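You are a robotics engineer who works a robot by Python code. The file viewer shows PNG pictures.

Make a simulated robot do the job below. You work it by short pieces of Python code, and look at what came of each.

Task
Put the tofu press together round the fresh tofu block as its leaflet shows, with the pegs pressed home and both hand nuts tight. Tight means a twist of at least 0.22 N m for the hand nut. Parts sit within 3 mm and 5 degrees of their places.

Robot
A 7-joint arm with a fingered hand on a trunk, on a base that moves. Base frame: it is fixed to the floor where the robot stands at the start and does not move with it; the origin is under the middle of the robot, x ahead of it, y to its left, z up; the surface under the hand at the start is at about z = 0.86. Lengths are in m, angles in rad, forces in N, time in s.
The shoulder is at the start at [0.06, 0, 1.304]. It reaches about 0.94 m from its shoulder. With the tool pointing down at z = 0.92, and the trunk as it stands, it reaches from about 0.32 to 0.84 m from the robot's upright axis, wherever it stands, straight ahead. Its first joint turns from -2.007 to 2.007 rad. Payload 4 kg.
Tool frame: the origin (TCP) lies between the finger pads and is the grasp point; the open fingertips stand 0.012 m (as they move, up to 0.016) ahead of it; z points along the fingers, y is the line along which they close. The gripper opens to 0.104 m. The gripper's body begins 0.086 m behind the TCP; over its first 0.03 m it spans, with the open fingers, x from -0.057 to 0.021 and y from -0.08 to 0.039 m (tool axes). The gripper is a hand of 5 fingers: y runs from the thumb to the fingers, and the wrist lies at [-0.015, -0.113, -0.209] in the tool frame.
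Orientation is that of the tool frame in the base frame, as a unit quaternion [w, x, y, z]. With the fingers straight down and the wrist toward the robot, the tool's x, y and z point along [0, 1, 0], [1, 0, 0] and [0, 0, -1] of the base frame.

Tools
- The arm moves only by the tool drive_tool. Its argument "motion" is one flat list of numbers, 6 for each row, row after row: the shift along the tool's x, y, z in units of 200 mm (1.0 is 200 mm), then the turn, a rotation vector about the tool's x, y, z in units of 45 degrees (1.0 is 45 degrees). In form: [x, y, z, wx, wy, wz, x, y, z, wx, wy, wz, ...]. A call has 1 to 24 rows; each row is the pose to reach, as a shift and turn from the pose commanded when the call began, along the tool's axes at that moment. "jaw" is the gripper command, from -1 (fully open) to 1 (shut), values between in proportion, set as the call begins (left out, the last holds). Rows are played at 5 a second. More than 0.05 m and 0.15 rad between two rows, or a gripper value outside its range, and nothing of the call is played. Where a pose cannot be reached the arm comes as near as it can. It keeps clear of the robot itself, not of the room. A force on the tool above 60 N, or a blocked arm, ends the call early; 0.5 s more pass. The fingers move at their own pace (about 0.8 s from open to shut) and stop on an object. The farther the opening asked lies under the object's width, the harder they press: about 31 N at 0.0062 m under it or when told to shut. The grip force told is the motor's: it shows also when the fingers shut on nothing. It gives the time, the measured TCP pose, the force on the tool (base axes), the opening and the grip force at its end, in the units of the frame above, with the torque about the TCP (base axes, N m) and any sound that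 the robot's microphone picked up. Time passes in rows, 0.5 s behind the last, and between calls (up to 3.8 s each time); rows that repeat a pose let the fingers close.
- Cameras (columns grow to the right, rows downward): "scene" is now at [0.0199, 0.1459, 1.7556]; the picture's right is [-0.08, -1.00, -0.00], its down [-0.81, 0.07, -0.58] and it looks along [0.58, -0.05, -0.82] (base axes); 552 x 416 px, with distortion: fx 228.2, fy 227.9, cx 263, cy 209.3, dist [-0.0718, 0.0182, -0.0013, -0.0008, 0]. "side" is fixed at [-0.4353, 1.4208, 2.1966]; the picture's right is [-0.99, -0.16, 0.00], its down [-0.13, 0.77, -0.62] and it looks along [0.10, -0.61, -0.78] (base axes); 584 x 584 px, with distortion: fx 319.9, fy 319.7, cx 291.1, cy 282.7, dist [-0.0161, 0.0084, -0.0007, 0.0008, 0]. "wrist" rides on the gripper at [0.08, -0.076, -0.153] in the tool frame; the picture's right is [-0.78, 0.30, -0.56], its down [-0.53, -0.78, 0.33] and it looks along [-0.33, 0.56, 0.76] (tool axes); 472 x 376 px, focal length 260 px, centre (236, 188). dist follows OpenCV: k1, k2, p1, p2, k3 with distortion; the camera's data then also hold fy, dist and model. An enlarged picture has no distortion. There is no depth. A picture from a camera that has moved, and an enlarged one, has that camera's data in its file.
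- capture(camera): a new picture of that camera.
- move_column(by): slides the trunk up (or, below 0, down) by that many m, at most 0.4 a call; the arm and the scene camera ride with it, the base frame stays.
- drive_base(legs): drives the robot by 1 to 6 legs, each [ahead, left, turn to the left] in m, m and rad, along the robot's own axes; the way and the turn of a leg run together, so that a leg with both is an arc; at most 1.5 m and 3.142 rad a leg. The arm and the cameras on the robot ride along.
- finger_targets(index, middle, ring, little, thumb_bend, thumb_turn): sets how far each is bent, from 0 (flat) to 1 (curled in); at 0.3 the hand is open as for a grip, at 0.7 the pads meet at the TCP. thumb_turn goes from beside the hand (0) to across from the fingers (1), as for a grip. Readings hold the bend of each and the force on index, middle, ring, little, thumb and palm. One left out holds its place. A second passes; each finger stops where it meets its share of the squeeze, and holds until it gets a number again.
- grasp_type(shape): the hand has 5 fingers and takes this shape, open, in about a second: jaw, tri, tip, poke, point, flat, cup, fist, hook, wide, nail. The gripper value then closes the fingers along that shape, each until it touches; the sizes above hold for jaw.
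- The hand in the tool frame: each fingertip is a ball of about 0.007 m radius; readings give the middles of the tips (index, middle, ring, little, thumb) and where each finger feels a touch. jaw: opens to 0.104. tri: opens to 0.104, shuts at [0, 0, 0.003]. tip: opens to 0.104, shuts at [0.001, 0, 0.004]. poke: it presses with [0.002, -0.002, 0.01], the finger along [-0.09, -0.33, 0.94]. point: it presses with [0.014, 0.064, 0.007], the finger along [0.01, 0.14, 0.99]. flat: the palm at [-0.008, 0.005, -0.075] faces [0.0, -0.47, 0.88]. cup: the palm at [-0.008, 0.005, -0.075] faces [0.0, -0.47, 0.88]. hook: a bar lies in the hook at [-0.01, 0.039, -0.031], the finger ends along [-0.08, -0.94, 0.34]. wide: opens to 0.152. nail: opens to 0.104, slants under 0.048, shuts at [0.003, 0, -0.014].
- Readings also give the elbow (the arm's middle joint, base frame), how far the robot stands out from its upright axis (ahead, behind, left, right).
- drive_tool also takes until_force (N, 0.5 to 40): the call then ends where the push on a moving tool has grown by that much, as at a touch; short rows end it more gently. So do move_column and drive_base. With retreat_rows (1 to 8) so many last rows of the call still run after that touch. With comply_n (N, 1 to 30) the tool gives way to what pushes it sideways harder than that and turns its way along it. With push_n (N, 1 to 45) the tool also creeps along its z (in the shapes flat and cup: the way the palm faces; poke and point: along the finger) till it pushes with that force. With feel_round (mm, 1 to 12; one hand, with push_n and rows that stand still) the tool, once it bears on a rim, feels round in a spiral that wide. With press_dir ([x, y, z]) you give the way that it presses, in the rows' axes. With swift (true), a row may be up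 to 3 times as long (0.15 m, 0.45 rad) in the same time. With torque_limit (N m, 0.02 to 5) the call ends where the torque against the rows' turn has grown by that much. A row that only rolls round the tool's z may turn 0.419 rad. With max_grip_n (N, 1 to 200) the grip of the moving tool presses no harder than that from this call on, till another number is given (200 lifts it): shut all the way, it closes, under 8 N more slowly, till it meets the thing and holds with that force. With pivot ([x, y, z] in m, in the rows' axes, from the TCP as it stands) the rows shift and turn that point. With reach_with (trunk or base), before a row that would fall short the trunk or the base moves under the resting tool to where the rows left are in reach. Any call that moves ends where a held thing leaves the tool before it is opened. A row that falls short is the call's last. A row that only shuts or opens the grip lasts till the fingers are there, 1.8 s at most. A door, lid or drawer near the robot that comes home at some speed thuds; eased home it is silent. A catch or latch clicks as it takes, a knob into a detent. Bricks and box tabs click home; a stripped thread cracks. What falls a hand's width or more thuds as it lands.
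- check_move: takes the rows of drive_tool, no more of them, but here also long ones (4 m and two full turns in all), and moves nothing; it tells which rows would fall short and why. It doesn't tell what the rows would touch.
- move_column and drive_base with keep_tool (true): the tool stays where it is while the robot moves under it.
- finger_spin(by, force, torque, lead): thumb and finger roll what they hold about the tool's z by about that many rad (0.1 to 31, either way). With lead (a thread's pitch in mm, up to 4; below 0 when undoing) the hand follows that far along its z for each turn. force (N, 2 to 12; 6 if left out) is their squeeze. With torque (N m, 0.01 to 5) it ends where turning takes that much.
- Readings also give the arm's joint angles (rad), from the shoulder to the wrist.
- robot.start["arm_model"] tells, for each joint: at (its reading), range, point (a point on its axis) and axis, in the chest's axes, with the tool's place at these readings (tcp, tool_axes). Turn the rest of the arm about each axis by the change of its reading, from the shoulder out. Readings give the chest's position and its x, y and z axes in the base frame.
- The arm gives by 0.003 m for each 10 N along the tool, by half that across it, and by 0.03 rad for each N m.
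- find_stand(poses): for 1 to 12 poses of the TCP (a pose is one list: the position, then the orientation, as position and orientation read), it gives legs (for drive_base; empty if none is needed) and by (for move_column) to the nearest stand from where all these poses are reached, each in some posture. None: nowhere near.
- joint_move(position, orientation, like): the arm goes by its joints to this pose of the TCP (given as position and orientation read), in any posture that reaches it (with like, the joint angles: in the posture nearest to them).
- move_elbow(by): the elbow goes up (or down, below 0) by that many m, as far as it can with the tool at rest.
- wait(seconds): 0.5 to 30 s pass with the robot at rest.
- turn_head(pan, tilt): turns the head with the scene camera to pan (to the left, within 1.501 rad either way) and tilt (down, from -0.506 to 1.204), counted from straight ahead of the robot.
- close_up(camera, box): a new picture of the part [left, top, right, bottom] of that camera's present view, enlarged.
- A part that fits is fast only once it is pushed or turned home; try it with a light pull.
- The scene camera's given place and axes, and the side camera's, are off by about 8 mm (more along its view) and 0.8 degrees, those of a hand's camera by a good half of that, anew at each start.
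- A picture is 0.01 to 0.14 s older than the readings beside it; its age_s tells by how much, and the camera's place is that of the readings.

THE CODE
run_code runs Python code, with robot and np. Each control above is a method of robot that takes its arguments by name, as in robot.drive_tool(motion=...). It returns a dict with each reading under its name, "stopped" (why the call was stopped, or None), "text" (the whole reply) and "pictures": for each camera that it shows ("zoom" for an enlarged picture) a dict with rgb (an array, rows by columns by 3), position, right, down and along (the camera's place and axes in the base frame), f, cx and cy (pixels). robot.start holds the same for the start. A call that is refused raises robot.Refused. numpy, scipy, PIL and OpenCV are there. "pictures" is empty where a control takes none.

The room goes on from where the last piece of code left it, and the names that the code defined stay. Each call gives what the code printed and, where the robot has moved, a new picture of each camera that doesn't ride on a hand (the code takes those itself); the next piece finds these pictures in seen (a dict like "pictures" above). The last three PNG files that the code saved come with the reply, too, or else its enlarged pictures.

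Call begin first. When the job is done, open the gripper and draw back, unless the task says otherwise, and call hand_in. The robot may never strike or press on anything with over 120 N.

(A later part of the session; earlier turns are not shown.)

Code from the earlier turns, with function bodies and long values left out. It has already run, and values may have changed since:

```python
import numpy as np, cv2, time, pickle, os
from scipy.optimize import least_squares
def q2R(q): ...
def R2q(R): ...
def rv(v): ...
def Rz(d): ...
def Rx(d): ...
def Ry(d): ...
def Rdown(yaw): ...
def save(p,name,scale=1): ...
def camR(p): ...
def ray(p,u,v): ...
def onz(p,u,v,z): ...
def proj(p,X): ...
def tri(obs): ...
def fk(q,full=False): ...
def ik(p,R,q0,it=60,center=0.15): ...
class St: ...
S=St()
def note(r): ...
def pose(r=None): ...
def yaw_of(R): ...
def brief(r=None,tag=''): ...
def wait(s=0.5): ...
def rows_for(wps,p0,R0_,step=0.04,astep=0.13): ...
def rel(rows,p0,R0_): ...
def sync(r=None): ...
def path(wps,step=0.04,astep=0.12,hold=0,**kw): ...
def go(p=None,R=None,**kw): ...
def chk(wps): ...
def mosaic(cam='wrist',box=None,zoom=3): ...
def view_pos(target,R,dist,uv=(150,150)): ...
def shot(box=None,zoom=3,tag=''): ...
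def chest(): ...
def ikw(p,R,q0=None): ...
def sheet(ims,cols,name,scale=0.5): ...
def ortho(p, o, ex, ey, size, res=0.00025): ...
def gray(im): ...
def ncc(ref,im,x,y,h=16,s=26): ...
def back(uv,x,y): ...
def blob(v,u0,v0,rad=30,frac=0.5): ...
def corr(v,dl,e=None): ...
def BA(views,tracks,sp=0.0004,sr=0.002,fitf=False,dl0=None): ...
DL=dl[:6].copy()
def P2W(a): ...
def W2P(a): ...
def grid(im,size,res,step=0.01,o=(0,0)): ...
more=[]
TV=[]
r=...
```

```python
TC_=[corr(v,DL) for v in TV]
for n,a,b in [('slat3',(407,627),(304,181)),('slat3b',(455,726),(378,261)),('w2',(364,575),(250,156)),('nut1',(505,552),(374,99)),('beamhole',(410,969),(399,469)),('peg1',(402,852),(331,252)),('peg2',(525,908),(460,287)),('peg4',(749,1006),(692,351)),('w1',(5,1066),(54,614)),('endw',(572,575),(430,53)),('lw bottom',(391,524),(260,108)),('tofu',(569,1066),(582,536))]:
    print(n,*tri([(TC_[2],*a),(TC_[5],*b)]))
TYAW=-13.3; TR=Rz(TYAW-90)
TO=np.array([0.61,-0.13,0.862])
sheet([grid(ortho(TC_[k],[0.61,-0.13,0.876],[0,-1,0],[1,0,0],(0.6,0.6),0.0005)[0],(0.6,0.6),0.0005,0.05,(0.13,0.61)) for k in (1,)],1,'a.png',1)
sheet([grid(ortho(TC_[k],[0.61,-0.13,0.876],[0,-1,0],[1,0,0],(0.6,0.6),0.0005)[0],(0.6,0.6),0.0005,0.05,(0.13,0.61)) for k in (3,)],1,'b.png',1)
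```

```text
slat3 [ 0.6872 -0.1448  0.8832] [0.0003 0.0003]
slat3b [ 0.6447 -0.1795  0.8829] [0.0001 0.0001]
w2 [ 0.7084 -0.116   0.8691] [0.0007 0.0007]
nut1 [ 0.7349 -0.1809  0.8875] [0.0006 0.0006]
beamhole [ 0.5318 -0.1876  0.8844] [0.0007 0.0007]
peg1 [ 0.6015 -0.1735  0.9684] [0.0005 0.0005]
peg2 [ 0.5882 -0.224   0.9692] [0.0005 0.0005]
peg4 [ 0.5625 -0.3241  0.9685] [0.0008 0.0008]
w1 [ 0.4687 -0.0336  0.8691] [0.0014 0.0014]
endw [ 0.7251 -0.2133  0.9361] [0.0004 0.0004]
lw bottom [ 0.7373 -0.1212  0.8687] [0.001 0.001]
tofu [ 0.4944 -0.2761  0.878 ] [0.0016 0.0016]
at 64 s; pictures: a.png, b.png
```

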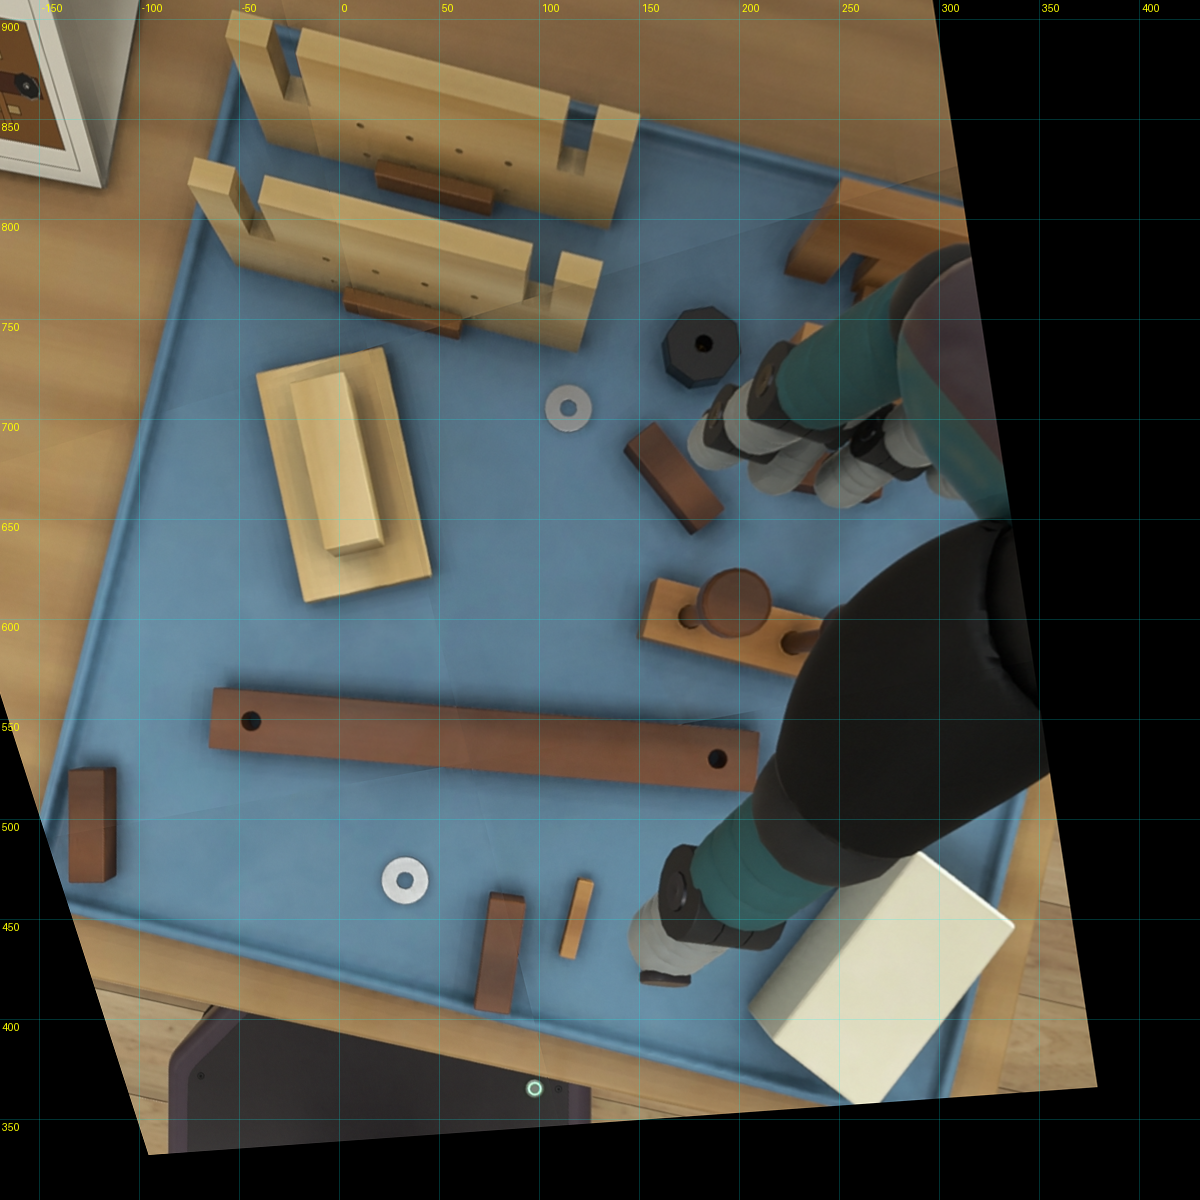

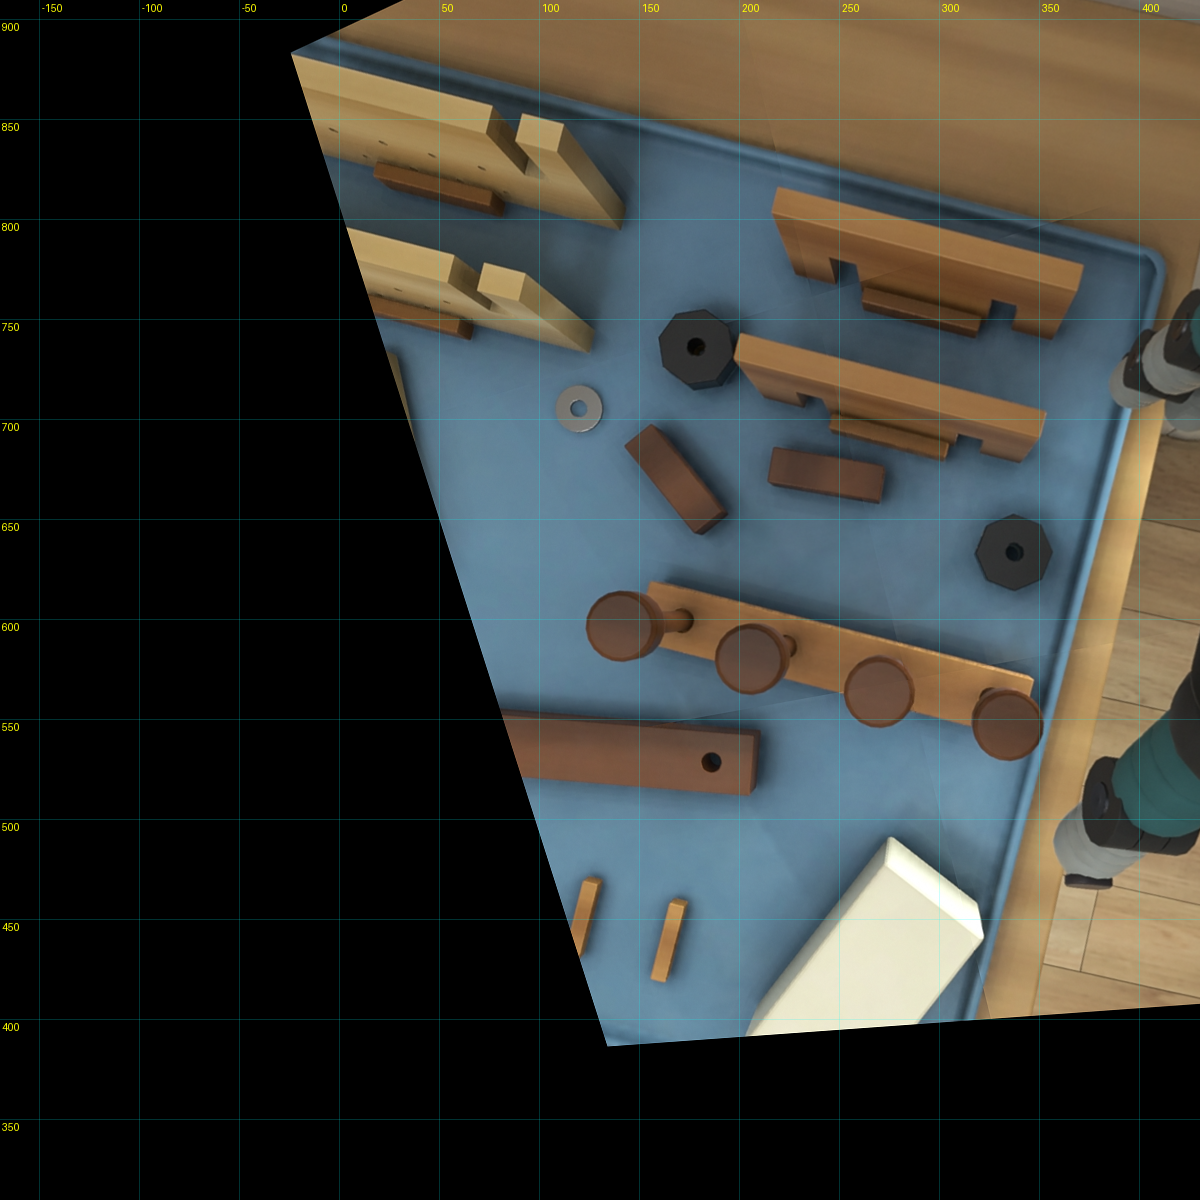

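```python
lib4 = r'''
from scipy.ndimage import map_coordinates
class Geo:
    def __init__(s): s.seg=[]; s.box=[]; s.cyl=[]; s.circ=[]; s.side=[]
    def add_box(s,c,size,edges=True):
        c=np.array(c,float); h=np.array(size,float)/2; s.box.append((c,h))
        if edges: s.extrude([(c[0]-h[0],c[2]-h[2]),(c[0]+h[0],c[2]-h[2]),(c[0]+h[0],c[2]+h[2]),(c[0]-h[0],c[2]+h[2])],c[1]-h[1],c[1]+h[1])
        return s
    def extrude(s,prof,y0,y1):
        for i,(x,z) in enumerate(prof):
            x2,z2=prof[(i+1)%len(prof)]
            s.seg+= [((x,y0,z),(x2,y0,z2)),((x,y1,z),(x2,y1,z2)),((x,y0,z),(x,y1,z))]
    def rect(s,cx,cy,lx,ly,z):
        P=[(cx-lx/2,cy-ly/2,z),(cx+lx/2,cy-ly/2,z),(cx+lx/2,cy+ly/2,z),(cx-lx/2,cy+ly/2,z)]
        s.seg+=[(P[i],P[(i+1)%4]) for i in range(4)]
    def add_cyl(s,x,y,r,z0,z1,top=True,bot=True,side=True):
        s.cyl.append((x,y,r,z0,z1))
        if top: s.circ.append((x,y,r,z1))
        if bot: s.circ.append((x,y,r,z0))
        if side: s.side.append((x,y,r,z0,z1))
    def counts(s,ds):
        return [max(2,int(np.linalg.norm(np.subtract(a,b))/ds)) for a,b in s.seg]+[max(16,int(2*np.pi*c[2]/ds)) for c in s.circ]+[max(2,int((c[4]-c[3])/ds)) for c in s.side]
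    def sample(s,cam,N):
        P=[];T=[];k=0
        for a,b in s.seg:
            a=np.array(a,float);b=np.array(b,float); t=(np.arange(N[k])+1)/(N[k]+1); k+=1
            P.append(a+t[:,None]*(b-a)); T.append(np.tile((b-a)/(np.linalg.norm(b-a)+1e-12),(len(t),1)))
        for x,y,r,z in s.circ:
            t=np.arange(N[k])*2*np.pi/N[k]; k+=1
            P.append(np.c_[x+r*np.cos(t),y+r*np.sin(t),z+0*t]); T.append(np.c_[-np.sin(t),np.cos(t),0*t])
        for x,y,r,z0,z1 in s.side:
            t=(np.arange(N[k])+1)/(N[k]+1); k+=1
            d=np.hypot(cam[0]-x,cam[1]-y); a0=np.arctan2(cam[1]-y,cam[0]-x); da=np.arccos(min(1,r/d))
            for a in (a0+da,a0-da):
                P.append(np.c_[x+r*np.cos(a)+0*t,y+r*np.sin(a)+0*t,z0+t*(z1-z0)]); T.append(np.tile([0,0,1.],(len(t),1)))
        if not P: return np.zeros((0,3)),np.zeros((0,3))
        return np.concatenate(P),np.concatenate(T)
    def hides(s,cam,P,m=0.0002):
        D=cam-P; hid=np.zeros(len(P),bool); D=np.where(np.abs(D)<1e-9,1e-9,D)
        for c,h in s.box:
            t1=(c-(h-m)-P)/D; t2=(c+(h-m)-P)/D
            a=np.minimum(t1,t2).max(1); b=np.maximum(t1,t2).min(1); hid|=(a<b)&(b>0)&(a<1)
        for x,y,r,z0,z1 in s.cyl:
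            o=P[:,:2]-[x,y]; A=(D[:,:2]**2).sum(1); B=(o*D[:,:2]).sum(1); C=(o**2).sum(1)-(r-m)**2; dd=B*B-A*C; sq=np.sqrt(np.maximum(dd,0))
            t1=(z0+m-P[:,2])/D[:,2]; t2=(z1-m-P[:,2])/D[:,2]
            a=np.maximum((-B-sq)/A,np.minimum(t1,t2)); b=np.minimum((-B+sq)/A,np.maximum(t1,t2)); hid|=(dd>0)&(a<b)&(b>0)&(a<1)
        return hid
def xyzyaw(x,y,z,yaw): return np.array([x,y,z],float),Rz(yaw)
def vis_pts(v,objs,i,N):
    g,(p,R)=objs[i]; cam=np.array(v['position'])
    P,T=g.sample((cam-p)@R,N); W=P@R.T+p; ok=np.ones(len(P),bool)
    for j,(g2,(p2,R2)) in enumerate(objs): ok&=~g2.hides((cam-p2)@R2,(W-p2)@R2,0.0002 if j==i else 0.0002)
    ok&=(W-cam)@np.array(v['along'])>0.03
    uv=proj(v,W); t=proj(v,W+T@R.T*1e-4)-uv; t/=np.linalg.norm(t,axis=1)[:,None]+1e-12
    H,Wd=v['rgb'].shape[:2]; ok&=(uv[:,0]>4)&(uv[:,1]>4)&(uv[:,0]<Wd-5)&(uv[:,1]<H-5)
    if v.get('mask') is not None:
        k=np.where(ok)[0]; ok[k]=~v['mask'][uv[k,1].astype(int),uv[k,0].astype(int)]
    return ok,uv,t
def limg(v):
    if '_l' not in v or v['_l'][0] is not v['rgb']: v['_l']=(v['rgb'],cv2.GaussianBlur(np.log(v['rgb'].astype(np.float32)+25),(0,0),0.8))
    return v['_l'][1]
def edge_search(v,uv,t,rad,gmin=0.012):
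    im=limg(v); n=np.c_[-t[:,1],t[:,0]]; s=np.arange(-rad-1,rad+1.01,0.5); a=np.array([-3,-1.5,0,1.5,3])
    Q=(uv[:,None,None,:]+s[None,:,None,None]*n[:,None,None,:]+a[None,None,:,None]*t[:,None,None,:]).astype(np.float32)
    Qr=Q.reshape(len(uv),-1,2)
    c=np.exp(cv2.remap(im,Qr[...,0],Qr[...,1],cv2.INTER_LINEAR,borderMode=cv2.BORDER_REPLICATE)).reshape(len(uv),len(s),len(a),3).mean(2)
    g=np.linalg.norm(c[:,2:]-c[:,:-2],axis=2)/(c.mean((1,2))[:,None]*np.sqrt(3)); s=s[1:-1]
    pk=np.zeros_like(g); pk[:,1:-1]=np.where((g[:,1:-1]>=g[:,2:])&(g[:,1:-1]>=g[:,:-2]),g[:,1:-1],0)
    k=(np.sqrt(pk)*np.exp(-0.5*(s/(0.7*rad))**2)).argmax(1); k=np.clip(k,1,len(s)-2); i=np.arange(len(uv))
    den=g[i,k-1]-2*g[i,k]+g[i,k+1]; d=s[k]+np.clip(0.25*(g[i,k-1]-g[i,k+1])/np.where(np.abs(den)<1e-9,-1e-9,den),-0.5,0.5)
    return uv+d[:,None]*n,n,pk[i,k]>gmin,pk[i,k]
def fit(views,build,x0,scale,rads=(10,6,4,3),ds=0.003,prior=None,vsig=None,verbose=True,sd=False):
    """build(x)->list of (Geo,(p,R)); vsig=(m,rad): also correct each view's pose"""
    x0=np.array(x0,float); scale=np.array(scale,float); nx=len(x0); nv=len(views)
    y=np.zeros(nx+(6*nv if vsig else 0)); N=[g.counts(ds) for g,_ in build(x0)]
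    for v in views: limg(v)
    def vw(y): return [corr(v,np.zeros(6),y[nx+6*k:nx+6*k+6]*0.001) for k,v in enumerate(views)] if vsig else views
    for rad in rads:
        objs=build(x0+y[:nx]*scale); V=vw(y); M=[]
        for k,v in enumerate(V):
            for i in range(len(objs)):
                ok,uv,t=vis_pts(v,objs,i,N[i]); idx=np.where(ok)[0]
                if len(idx)==0: continue
                q,n,good,gm=edge_search(v,uv[idx],t[idx],rad)
                if good.any(): M.append((k,i,idx[good],q[good],n[good],np.minimum(1,gm[good]/0.05)))
        fs=max(0.5,rad/5)
        def res(y,raw=False):
            objs=build(x0+y[:nx]*scale); V=vw(y); o=[]; cache={}
            for k,i,idx,q,n,w in M:
                g,(p,R)=objs[i]; key=(i,k if g.side else -1)
                if key not in cache: cache[key]=g.sample((V[k]['position']-p)@R,N[i])[0]@R.T+p
                d=((proj(V[k],cache[key][idx])-q)*n).sum(1)
                o.append(d if raw else w*np.sign(d)*fs*np.sqrt(np.log1p((d/fs)**2)))
            if raw: return np.concatenate(o)
            o.append(y[:nx]/(np.array(prior,float) if prior is not None else 50))
            if vsig: o.append((y[nx:].reshape(-1,6)*0.001/np.r_[[vsig[0]]*3,[vsig[1]]*3]).ravel()*2)
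            return np.concatenate(o)
        s=least_squares(res,y,max_nfev=8,diff_step=None); y=s.x
    d=res(y,True)
    if verbose: print('  fit: n',len(d),'median px %.2f'%np.median(np.abs(d)),'in 1px %.2f'%(np.abs(d)<1).mean())
    fit.sd=np.sqrt(np.diag(np.linalg.pinv(s.jac.T@s.jac)))[:nx]*scale; fit.E=y[nx:].reshape(-1,6)
    return x0+y[:nx]*scale,vw(y)
def draw(v,objs,ds=0.0015,crop=None,scale=1,pts=None,col=(0,255,0)):
    im=cv2.resize(v['rgb'],None,fx=scale,fy=scale,interpolation=cv2.INTER_CUBIC); A=[]
    for i,(g,_) in enumerate(objs):
        ok,uv,t=vis_pts(v,objs,i,g.counts(ds))
        for u,w in (uv[ok]+0.5)*scale-0.5: cv2.circle(im,(int(round(u)),int(round(w))),0 if scale<=1 else 1,col,-1)
        if crop is None or i in crop: A.append(uv[ok])
    if pts is not None:
        for u,w in (proj(v,pts)+0.5)*scale-0.5: cv2.drawMarker(im,(int(round(u)),int(round(w))),(255,0,0),cv2.MARKER_CROSS,12,1)
    if crop is not None and len(np.concatenate(A)):
        A=np.concatenate(A)*scale; a=np.maximum(0,A.min(0)-50*scale).astype(int); b=(A.max(0)+50*scale).astype(int); im=im[a[1]:b[1],a[0]:b[0]]
    return im
def polymask(v,poly,dil=6):
    # poly in pixels of the 3x mosaic
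    P=(np.array(poly,float)-[707.7,563.7])/780.9*v['f']+[v['cx'],v['cy']]
    m=np.zeros(v['rgb'].shape[:2],np.uint8); cv2.fillPoly(m,[P.round().astype(np.int32)],1)
    return cv2.dilate(m,np.ones((2*dil+1,2*dil+1),np.uint8))>0
HAND_JAW=[(718,520),(745,488),(800,463),(890,440),(930,428),(1416,428),(1416,1128),(944,1128),(944,850),(810,912),(760,918),(715,950),(705,968),(660,968),(628,985),(622,996),(582,990),(578,945),(612,905),(625,868),(660,860),(712,826),(738,790),(760,725),(810,672),(880,640),(915,632),(890,595),(825,602),(808,575),(775,578),(758,550),(725,545)]
def g_box(l,w,h): return Geo().add_box((0,0,h/2),(l,w,h))
def g_long(L,t,H,nc,nw,nd):
    g=Geo(); a,b=nc-nw/2,nc+nw/2
    g.extrude([(-L/2,0),(L/2,0),(L/2,H),(b,H),(b,H-nd),(a,H-nd),(a,H),(-a,H),(-a,H-nd),(-b,H-nd),(-b,H),(-L/2,H)],-t/2,t/2)
    g.add_box((0,0,(H-nd)/2),(L,t,H-nd),False).add_box((0,0,H/2),(2*a,t,H),False)
    for s in(1,-1): g.add_box((s*(b+L/2)/2,0,H/2),(L/2-b,t,H),False)
    return g
def g_end(L,t,H,nc,nw,nd):
    g=Geo(); a,b=nc-nw/2,nc+nw/2
    g.extrude([(-L/2,H),(L/2,H),(L/2,0),(b,0),(b,nd),(a,nd),(a,0),(-a,0),(-a,nd),(-b,nd),(-b,0),(-L/2,0)],-t/2,t/2)
    g.add_box((0,0,(H+nd)/2),(L,t,H-nd),False).add_box((0,0,H/2),(2*a,t,H),False)
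    for s in(1,-1): g.add_box((s*(b+L/2)/2,0,H/2),(L/2-b,t,H),False)
    return g
def g_lid(l,w,h,l2,w2,h2): return Geo().add_box((0,0,h/2),(l,w,h)).add_box((0,0,h+h2/2),(l2,w2,h2))
def g_beam(l,w,h,hc,hr):
    g=g_box(l,w,h); g.circ+=[(hc,0,hr,h),(-hc,0,hr,h)]; return g
def g_peg(r,L,R,h):
    g=Geo(); g.add_cyl(0,0,r,0,L,top=False,bot=False); g.add_cyl(0,0,R,L,L+h); return g
def g_washer(R,r,h):
    g=Geo(); g.add_cyl(0,0,R,0,h,bot=False,side=False); g.circ.append((0,0,r,h)); return g
def g_nut(R,r,z0,z1,n=8):
    g=Geo(); a=np.arange(n+1)*2*np.pi/n+np.pi/n; P=np.c_[np.cos(a),np.sin(a)]*R/np.cos(np.pi/n)
    for i in range(n): g.seg+=[((*P[i],z1),(*P[i+1],z1)),((*P[i],z0),(*P[i+1],z0)),((*P[i],z0),(*P[i],z1))]
    g.cyl.append((0,0,R*1.02,z0,z1)); g.circ.append((0,0,r,z1)); return g
'''
open('/workdir/lib4.py','w').write(lib4); exec(lib4)
for v in TC_: v['mask']=polymask(v,HAND_JAW)
ZT=0.8675
init=dict(
 s1=(0.497,0.124,0),s2=(0.433,-0.079,-8),s3=(0.670,-0.168,38),s4=(0.671,-0.243,83),
 tofu=(0.432,-0.262,-37),lid=(0.672,-0.002,13),beam=(0.540,-0.072,85.5),
 l1=(0.762,-0.035,76),l2=(0.822,-0.050,76),e1=(0.705,-0.277,76),e2=(0.766,-0.292,76))
def tray_objs(P,D,z):
    o=[(g_box(*D['slat']),xyzyaw(P[k][0],P[k][1],z,P[k][2])) for k in('s1','s2','s3','s4')]
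    for k,g in [('tofu',g_box(*D['tofu'])),('lid',g_lid(*D['lid'])),('beam',g_beam(*D['beam'])),('l1',g_long(*D['long'])),('l2',g_long(*D['long'])),('e1',g_end(*D['end'])),('e2',g_end(*D['end']))]:
        o.append((g,xyzyaw(P[k][0],P[k][1],z,P[k][2])))
    return o
D=dict(slat=[0.054,0.017,0.016],tofu=[0.11,0.055,0.04],lid=[0.114,0.062,0.008,0.08,0.024,0.025],beam=[0.27,0.03,0.016,0.115,0.005],long=[0.178,0.011,0.07,0.066,0.013,0.03],end=[0.13,0.011,0.068,0.0395,0.013,0.03])
ob=tray_objs(init,D,ZT)
save(draw(TC_[1],ob),'a.png',1.2); save(draw(TC_[5],ob),'b.png',1.2); save(draw(TC_[4],ob),'c.png',1.2)
```

```text
at 64 s; pictures: a.png, b.png, c.png
```

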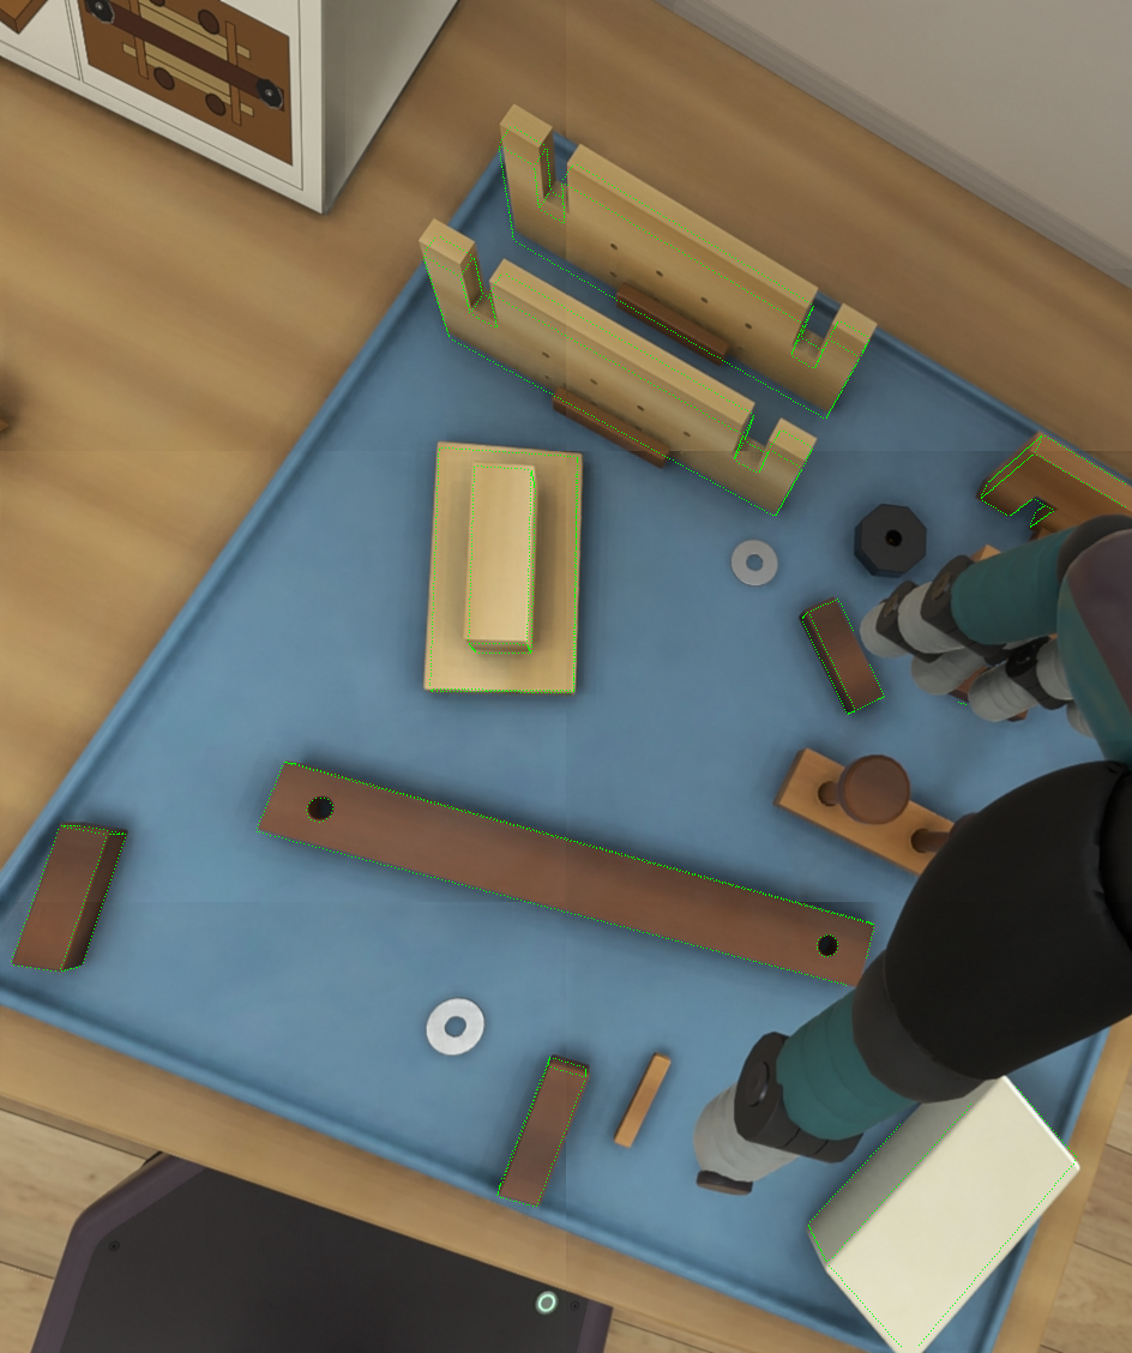

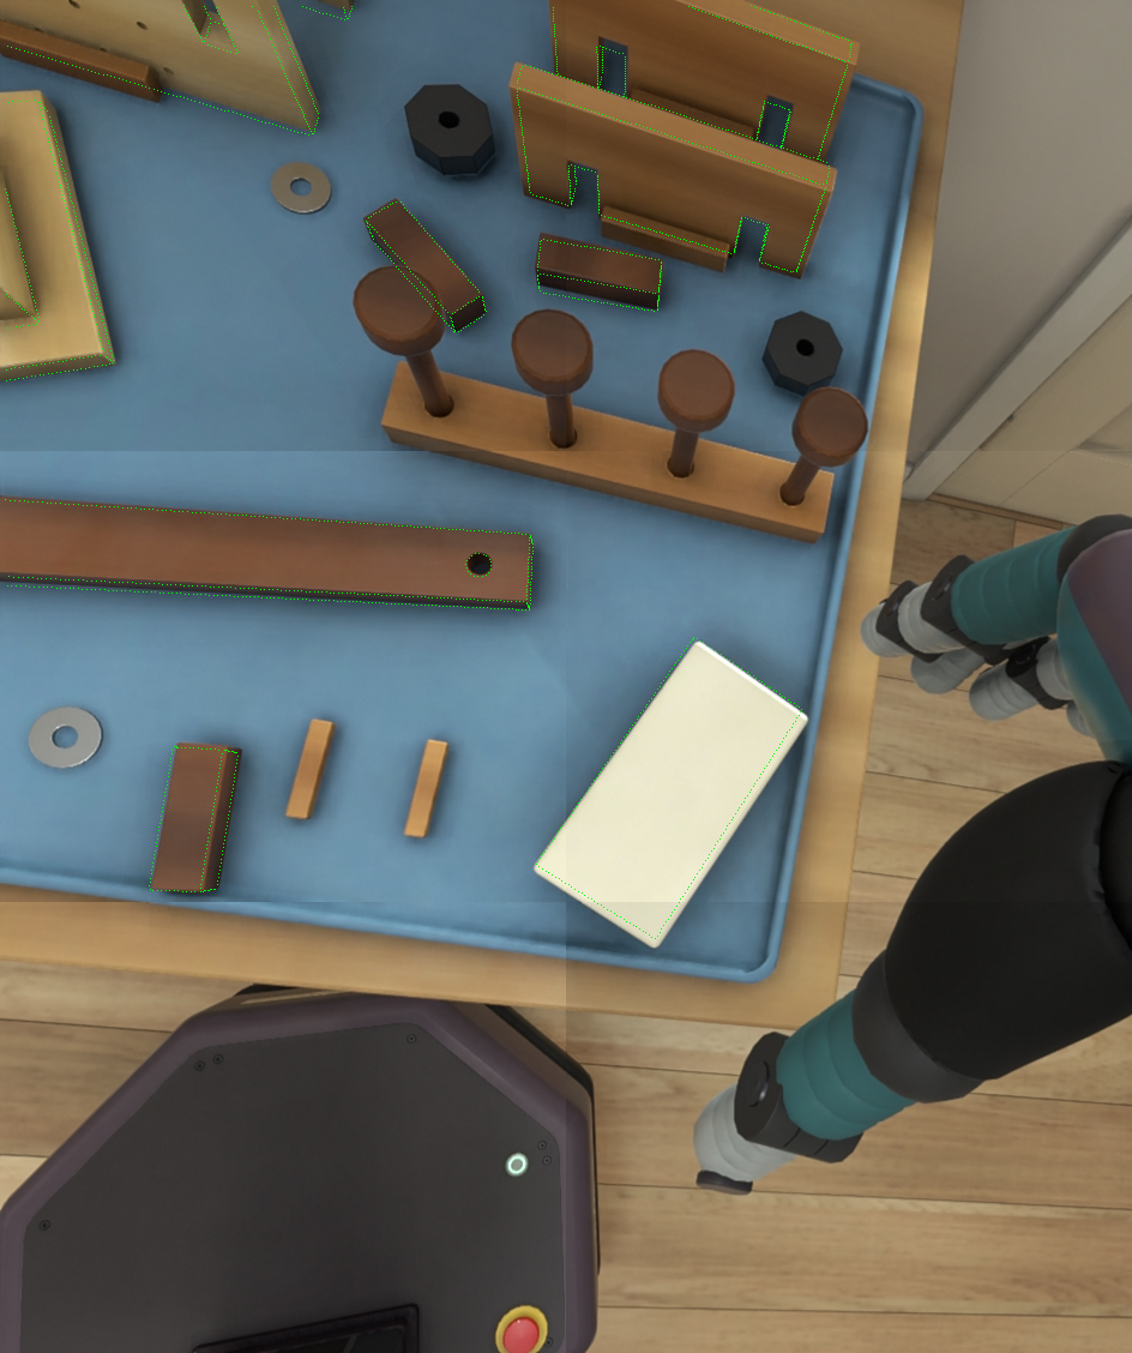

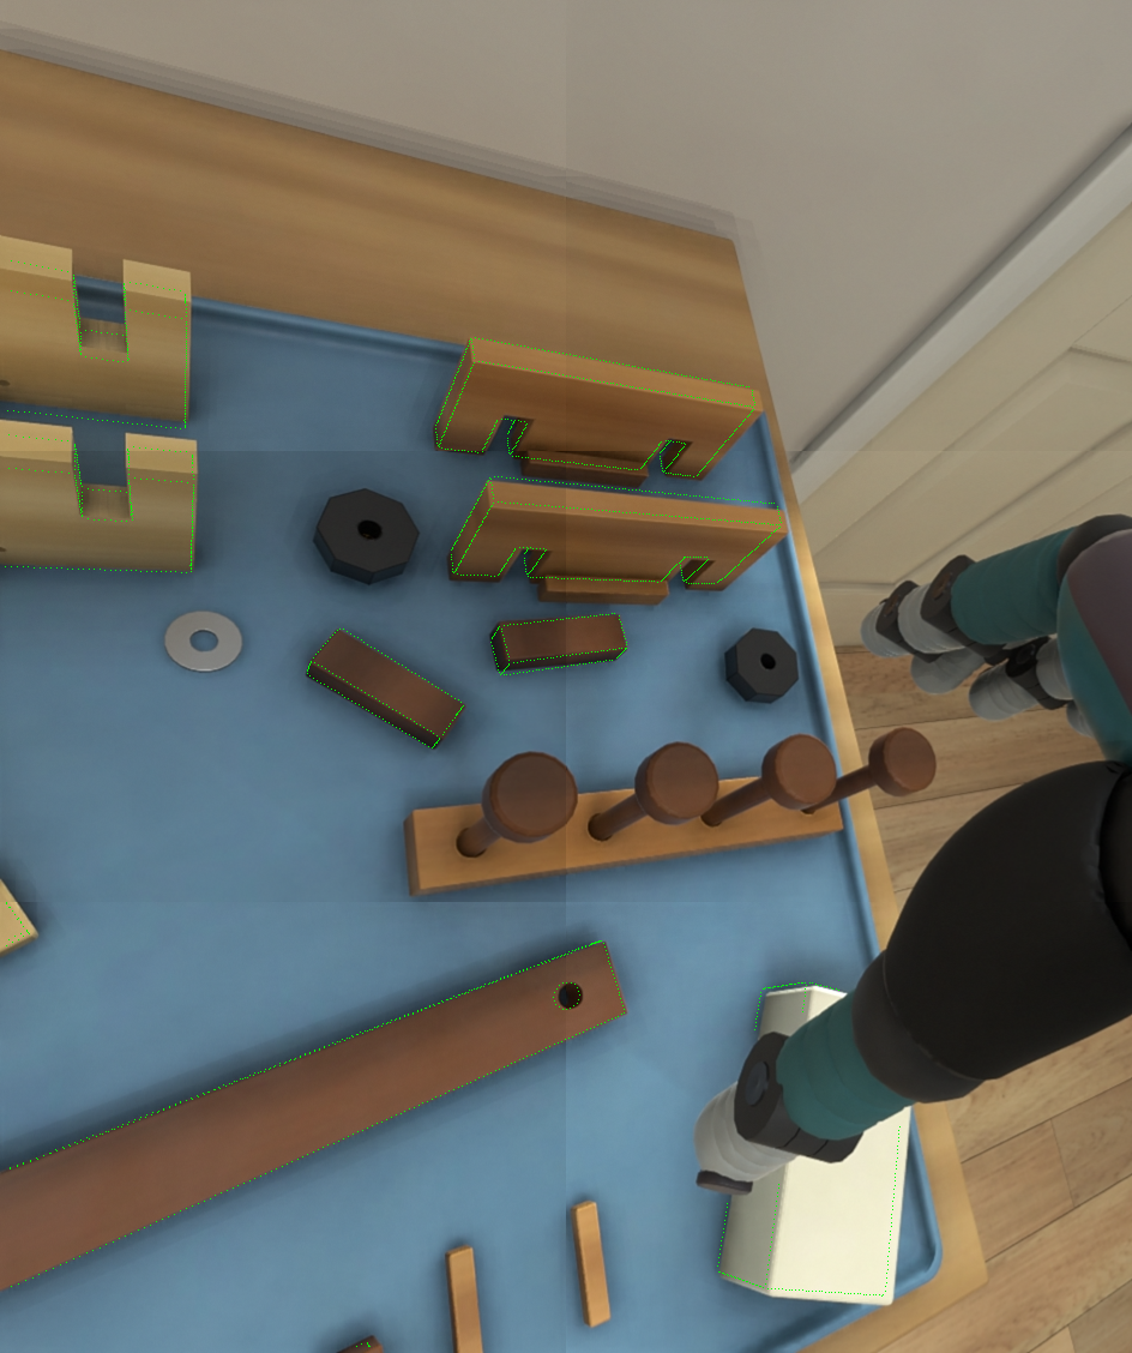

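```python
D=dict(slat=[0.054,0.017,0.016],tofu=[0.112,0.057,0.04],lid=[0.115,0.064,0.008,0.08,0.024,0.025],beam=[0.27,0.03,0.016,0.115,0.005],long=[0.179,0.012,0.082,0.066,0.013,0.036],end=[0.134,0.012,0.068,0.0395,0.014,0.032],
       peg=[0.005,0.087,0.013,0.014],washer=[0.012,0.0043,0.0016],nut=[0.017,0.004,0.006,0.02],rack=[0.196,0.03,0.016])
P=dict(init); P.update(l1=(0.764,-0.035,76),l2=(0.824,-0.050,76),tofu=(0.431,-0.263,-37),p1=(0.6015,-0.1735,0),p2=(0.5882,-0.224,0),p3=(0.5753,-0.274,0),p4=(0.5625,-0.3241,0),w1=(0.4687,-0.0336,0),w2=(0.7084,-0.116,0),n1=(0.7349,-0.1809,0),n2=(0.634,-0.337,0),rack=(0.582,-0.249,76))
KIND=dict(s1='slat',s2='slat',s3='slat',s4='slat',tofu='tofu',lid='lid',beam='beam',l1='long',l2='long',e1='end',e2='end',p1='peg',p2='peg',p3='peg',p4='peg',w1='washer',w2='washer',n1='nut',n2='nut',rack='rack')
GF=dict(slat=g_box,tofu=g_box,lid=g_lid,beam=g_beam,long=g_long,end=g_end,peg=g_peg,washer=g_washer,nut=g_nut,rack=g_box)
def tray_objs(P,D,z):
    Gs={k:GF[k](*D[k]) for k in set(KIND[n] for n in P)}
    return [(Gs[KIND[k]],xyzyaw(P[k][0],P[k][1],z,P[k][2])) for k in P]
def pack(P,D,z): return np.r_[np.concatenate([P[k] for k in P]),np.concatenate([D[k] for k in D]),z]
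def unpack(x,P,D):
    i=0;P2={};D2={}
    for k in P: P2[k]=x[i:i+3]; i+=3
    for k in D: D2[k]=x[i:i+len(D[k])]; i+=len(D[k])
    return P2,D2,x[i]
sc_=pack({k:(0.001,0.001,1) for k in P},{k:[0.001]*len(D[k]) for k in D},0.001)
t0=time.time()
# first the nut angles, by trial
for n in('n1','n2'):
    best=[]
    for a in range(0,45,5):
        ob=[(g_nut(*D['nut']),xyzyaw(*P[n][:2],ZT,a))]; sc0=0
        for v in (TC_[3],TC_[4],TC_[5]):
            ok,uv,t=vis_pts(v,ob,0,ob[0][0].counts(0.002)); q,nn,good,gm=edge_search(v,uv[ok],t[ok],4); sc0+=gm.mean()
        best.append(sc0)
    P[n]=(*P[n][:2],5*int(np.argmax(best))); print(n,np.round(best,2))
x,TF=fit(TC_,lambda x:tray_objs(*unpack(x,P,D)),pack(P,D,ZT),sc_,rads=(10,6,3),ds=0.005,vsig=(0.00065,0.0014),prior=5)
P,D,ZT=unpack(x,P,D); print(time.time()-t0)
for k in P: print(k,P[k])
for k in D: print(k,(D[k]*1000).round(1))
print(ZT); print(fit.E.round(1))
ob=tray_objs(P,D,ZT)
save(draw(TF[2],ob),'a.png',1.2); save(draw(TF[5],ob),'b.png',1.2); save(draw(TF[7],ob),'c.png',1.2)
```

```text
n1 [0.38 0.41 0.41 0.39 0.35 0.32 0.31 0.32 0.34]
n2 [0.34 0.35 0.37 0.4  0.43 0.45 0.41 0.37 0.35]
  fit: n 10389 median px 0.16 in 1px 0.92
134.995126247406
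s1 [0.498  0.124  0.2057]
s2 [ 0.4335 -0.0802 -8.2594]
s3 [ 0.6709 -0.1676 38.8487]
s4 [ 0.6732 -0.2431 80.3252]
tofu [  0.4292  -0.2629 -37.9052]
lid [ 0.6726 -0.0024 12.0753]
beam [ 0.5405 -0.0727 85.3013]
l1 [ 0.7653 -0.0347 75.6243]
l2 [ 0.8282 -0.0508 75.6147]
e1 [ 0.7032 -0.2768 75.6135]
e2 [ 0.7662 -0.2929 75.6067]
p1 [ 0.6007 -0.1732  0.8191]
p2 [ 0.5879 -0.2236  0.0093]
p3 [ 0.5749 -0.2739 -0.8082]
p4 [ 0.5621 -0.3243  0.6129]
w1 [ 0.4681 -0.0322  0.0041]
w2 [ 0.7085 -0.1156 -0.0013]
n1 [ 0.7347 -0.1802  7.34  ]
n2 [ 0.6342 -0.3358 23.9336]
rack [ 0.5817 -0.2478 75.6564]
slat [55.6 17.6 15.4]
tofu [111.3  57.4  42.3]
lid [116.4  64.6  11.2  79.4  25.6  28.2]
beam [269.7  29.7  17.5 115.    4.8]
long [180.1  12.   75.7  65.5  13.   34.9]
end [135.4  11.8  69.1  39.5  13.3  35.5]
peg [ 4.9 91.3 13.8 11. ]
washer [11.8  4.3  1.7]
nut [17.5  4.2  7.2 19.7]
rack [193.7  29.9  19.4]
0.8660526947923769
[[-1.2 -0.8  0.9 -1.7 -0.4 -1.6]
 [-0.  -0.1 -0.  -1.2 -0.5 -0.7]
 [-0.5  0.9 -0.1 -0.1 -0.5 -0.6]
 [ 0.8  0.3 -0.   0.1 -0.6  0.2]
 [ 0.8  0.8  0.5  0.1 -0.2  0.5]
 [ 0.1 -0.1 -0.7 -1.6  0.8  1.2]
 [-0.1 -0.7  0.1 -0.7 -0.4 -1.2]
 [ 0.1 -0.4 -0.6 -1.2 -0.8 -0.5]]
at 64 s; pictures: a.png, b.png, c.png
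```

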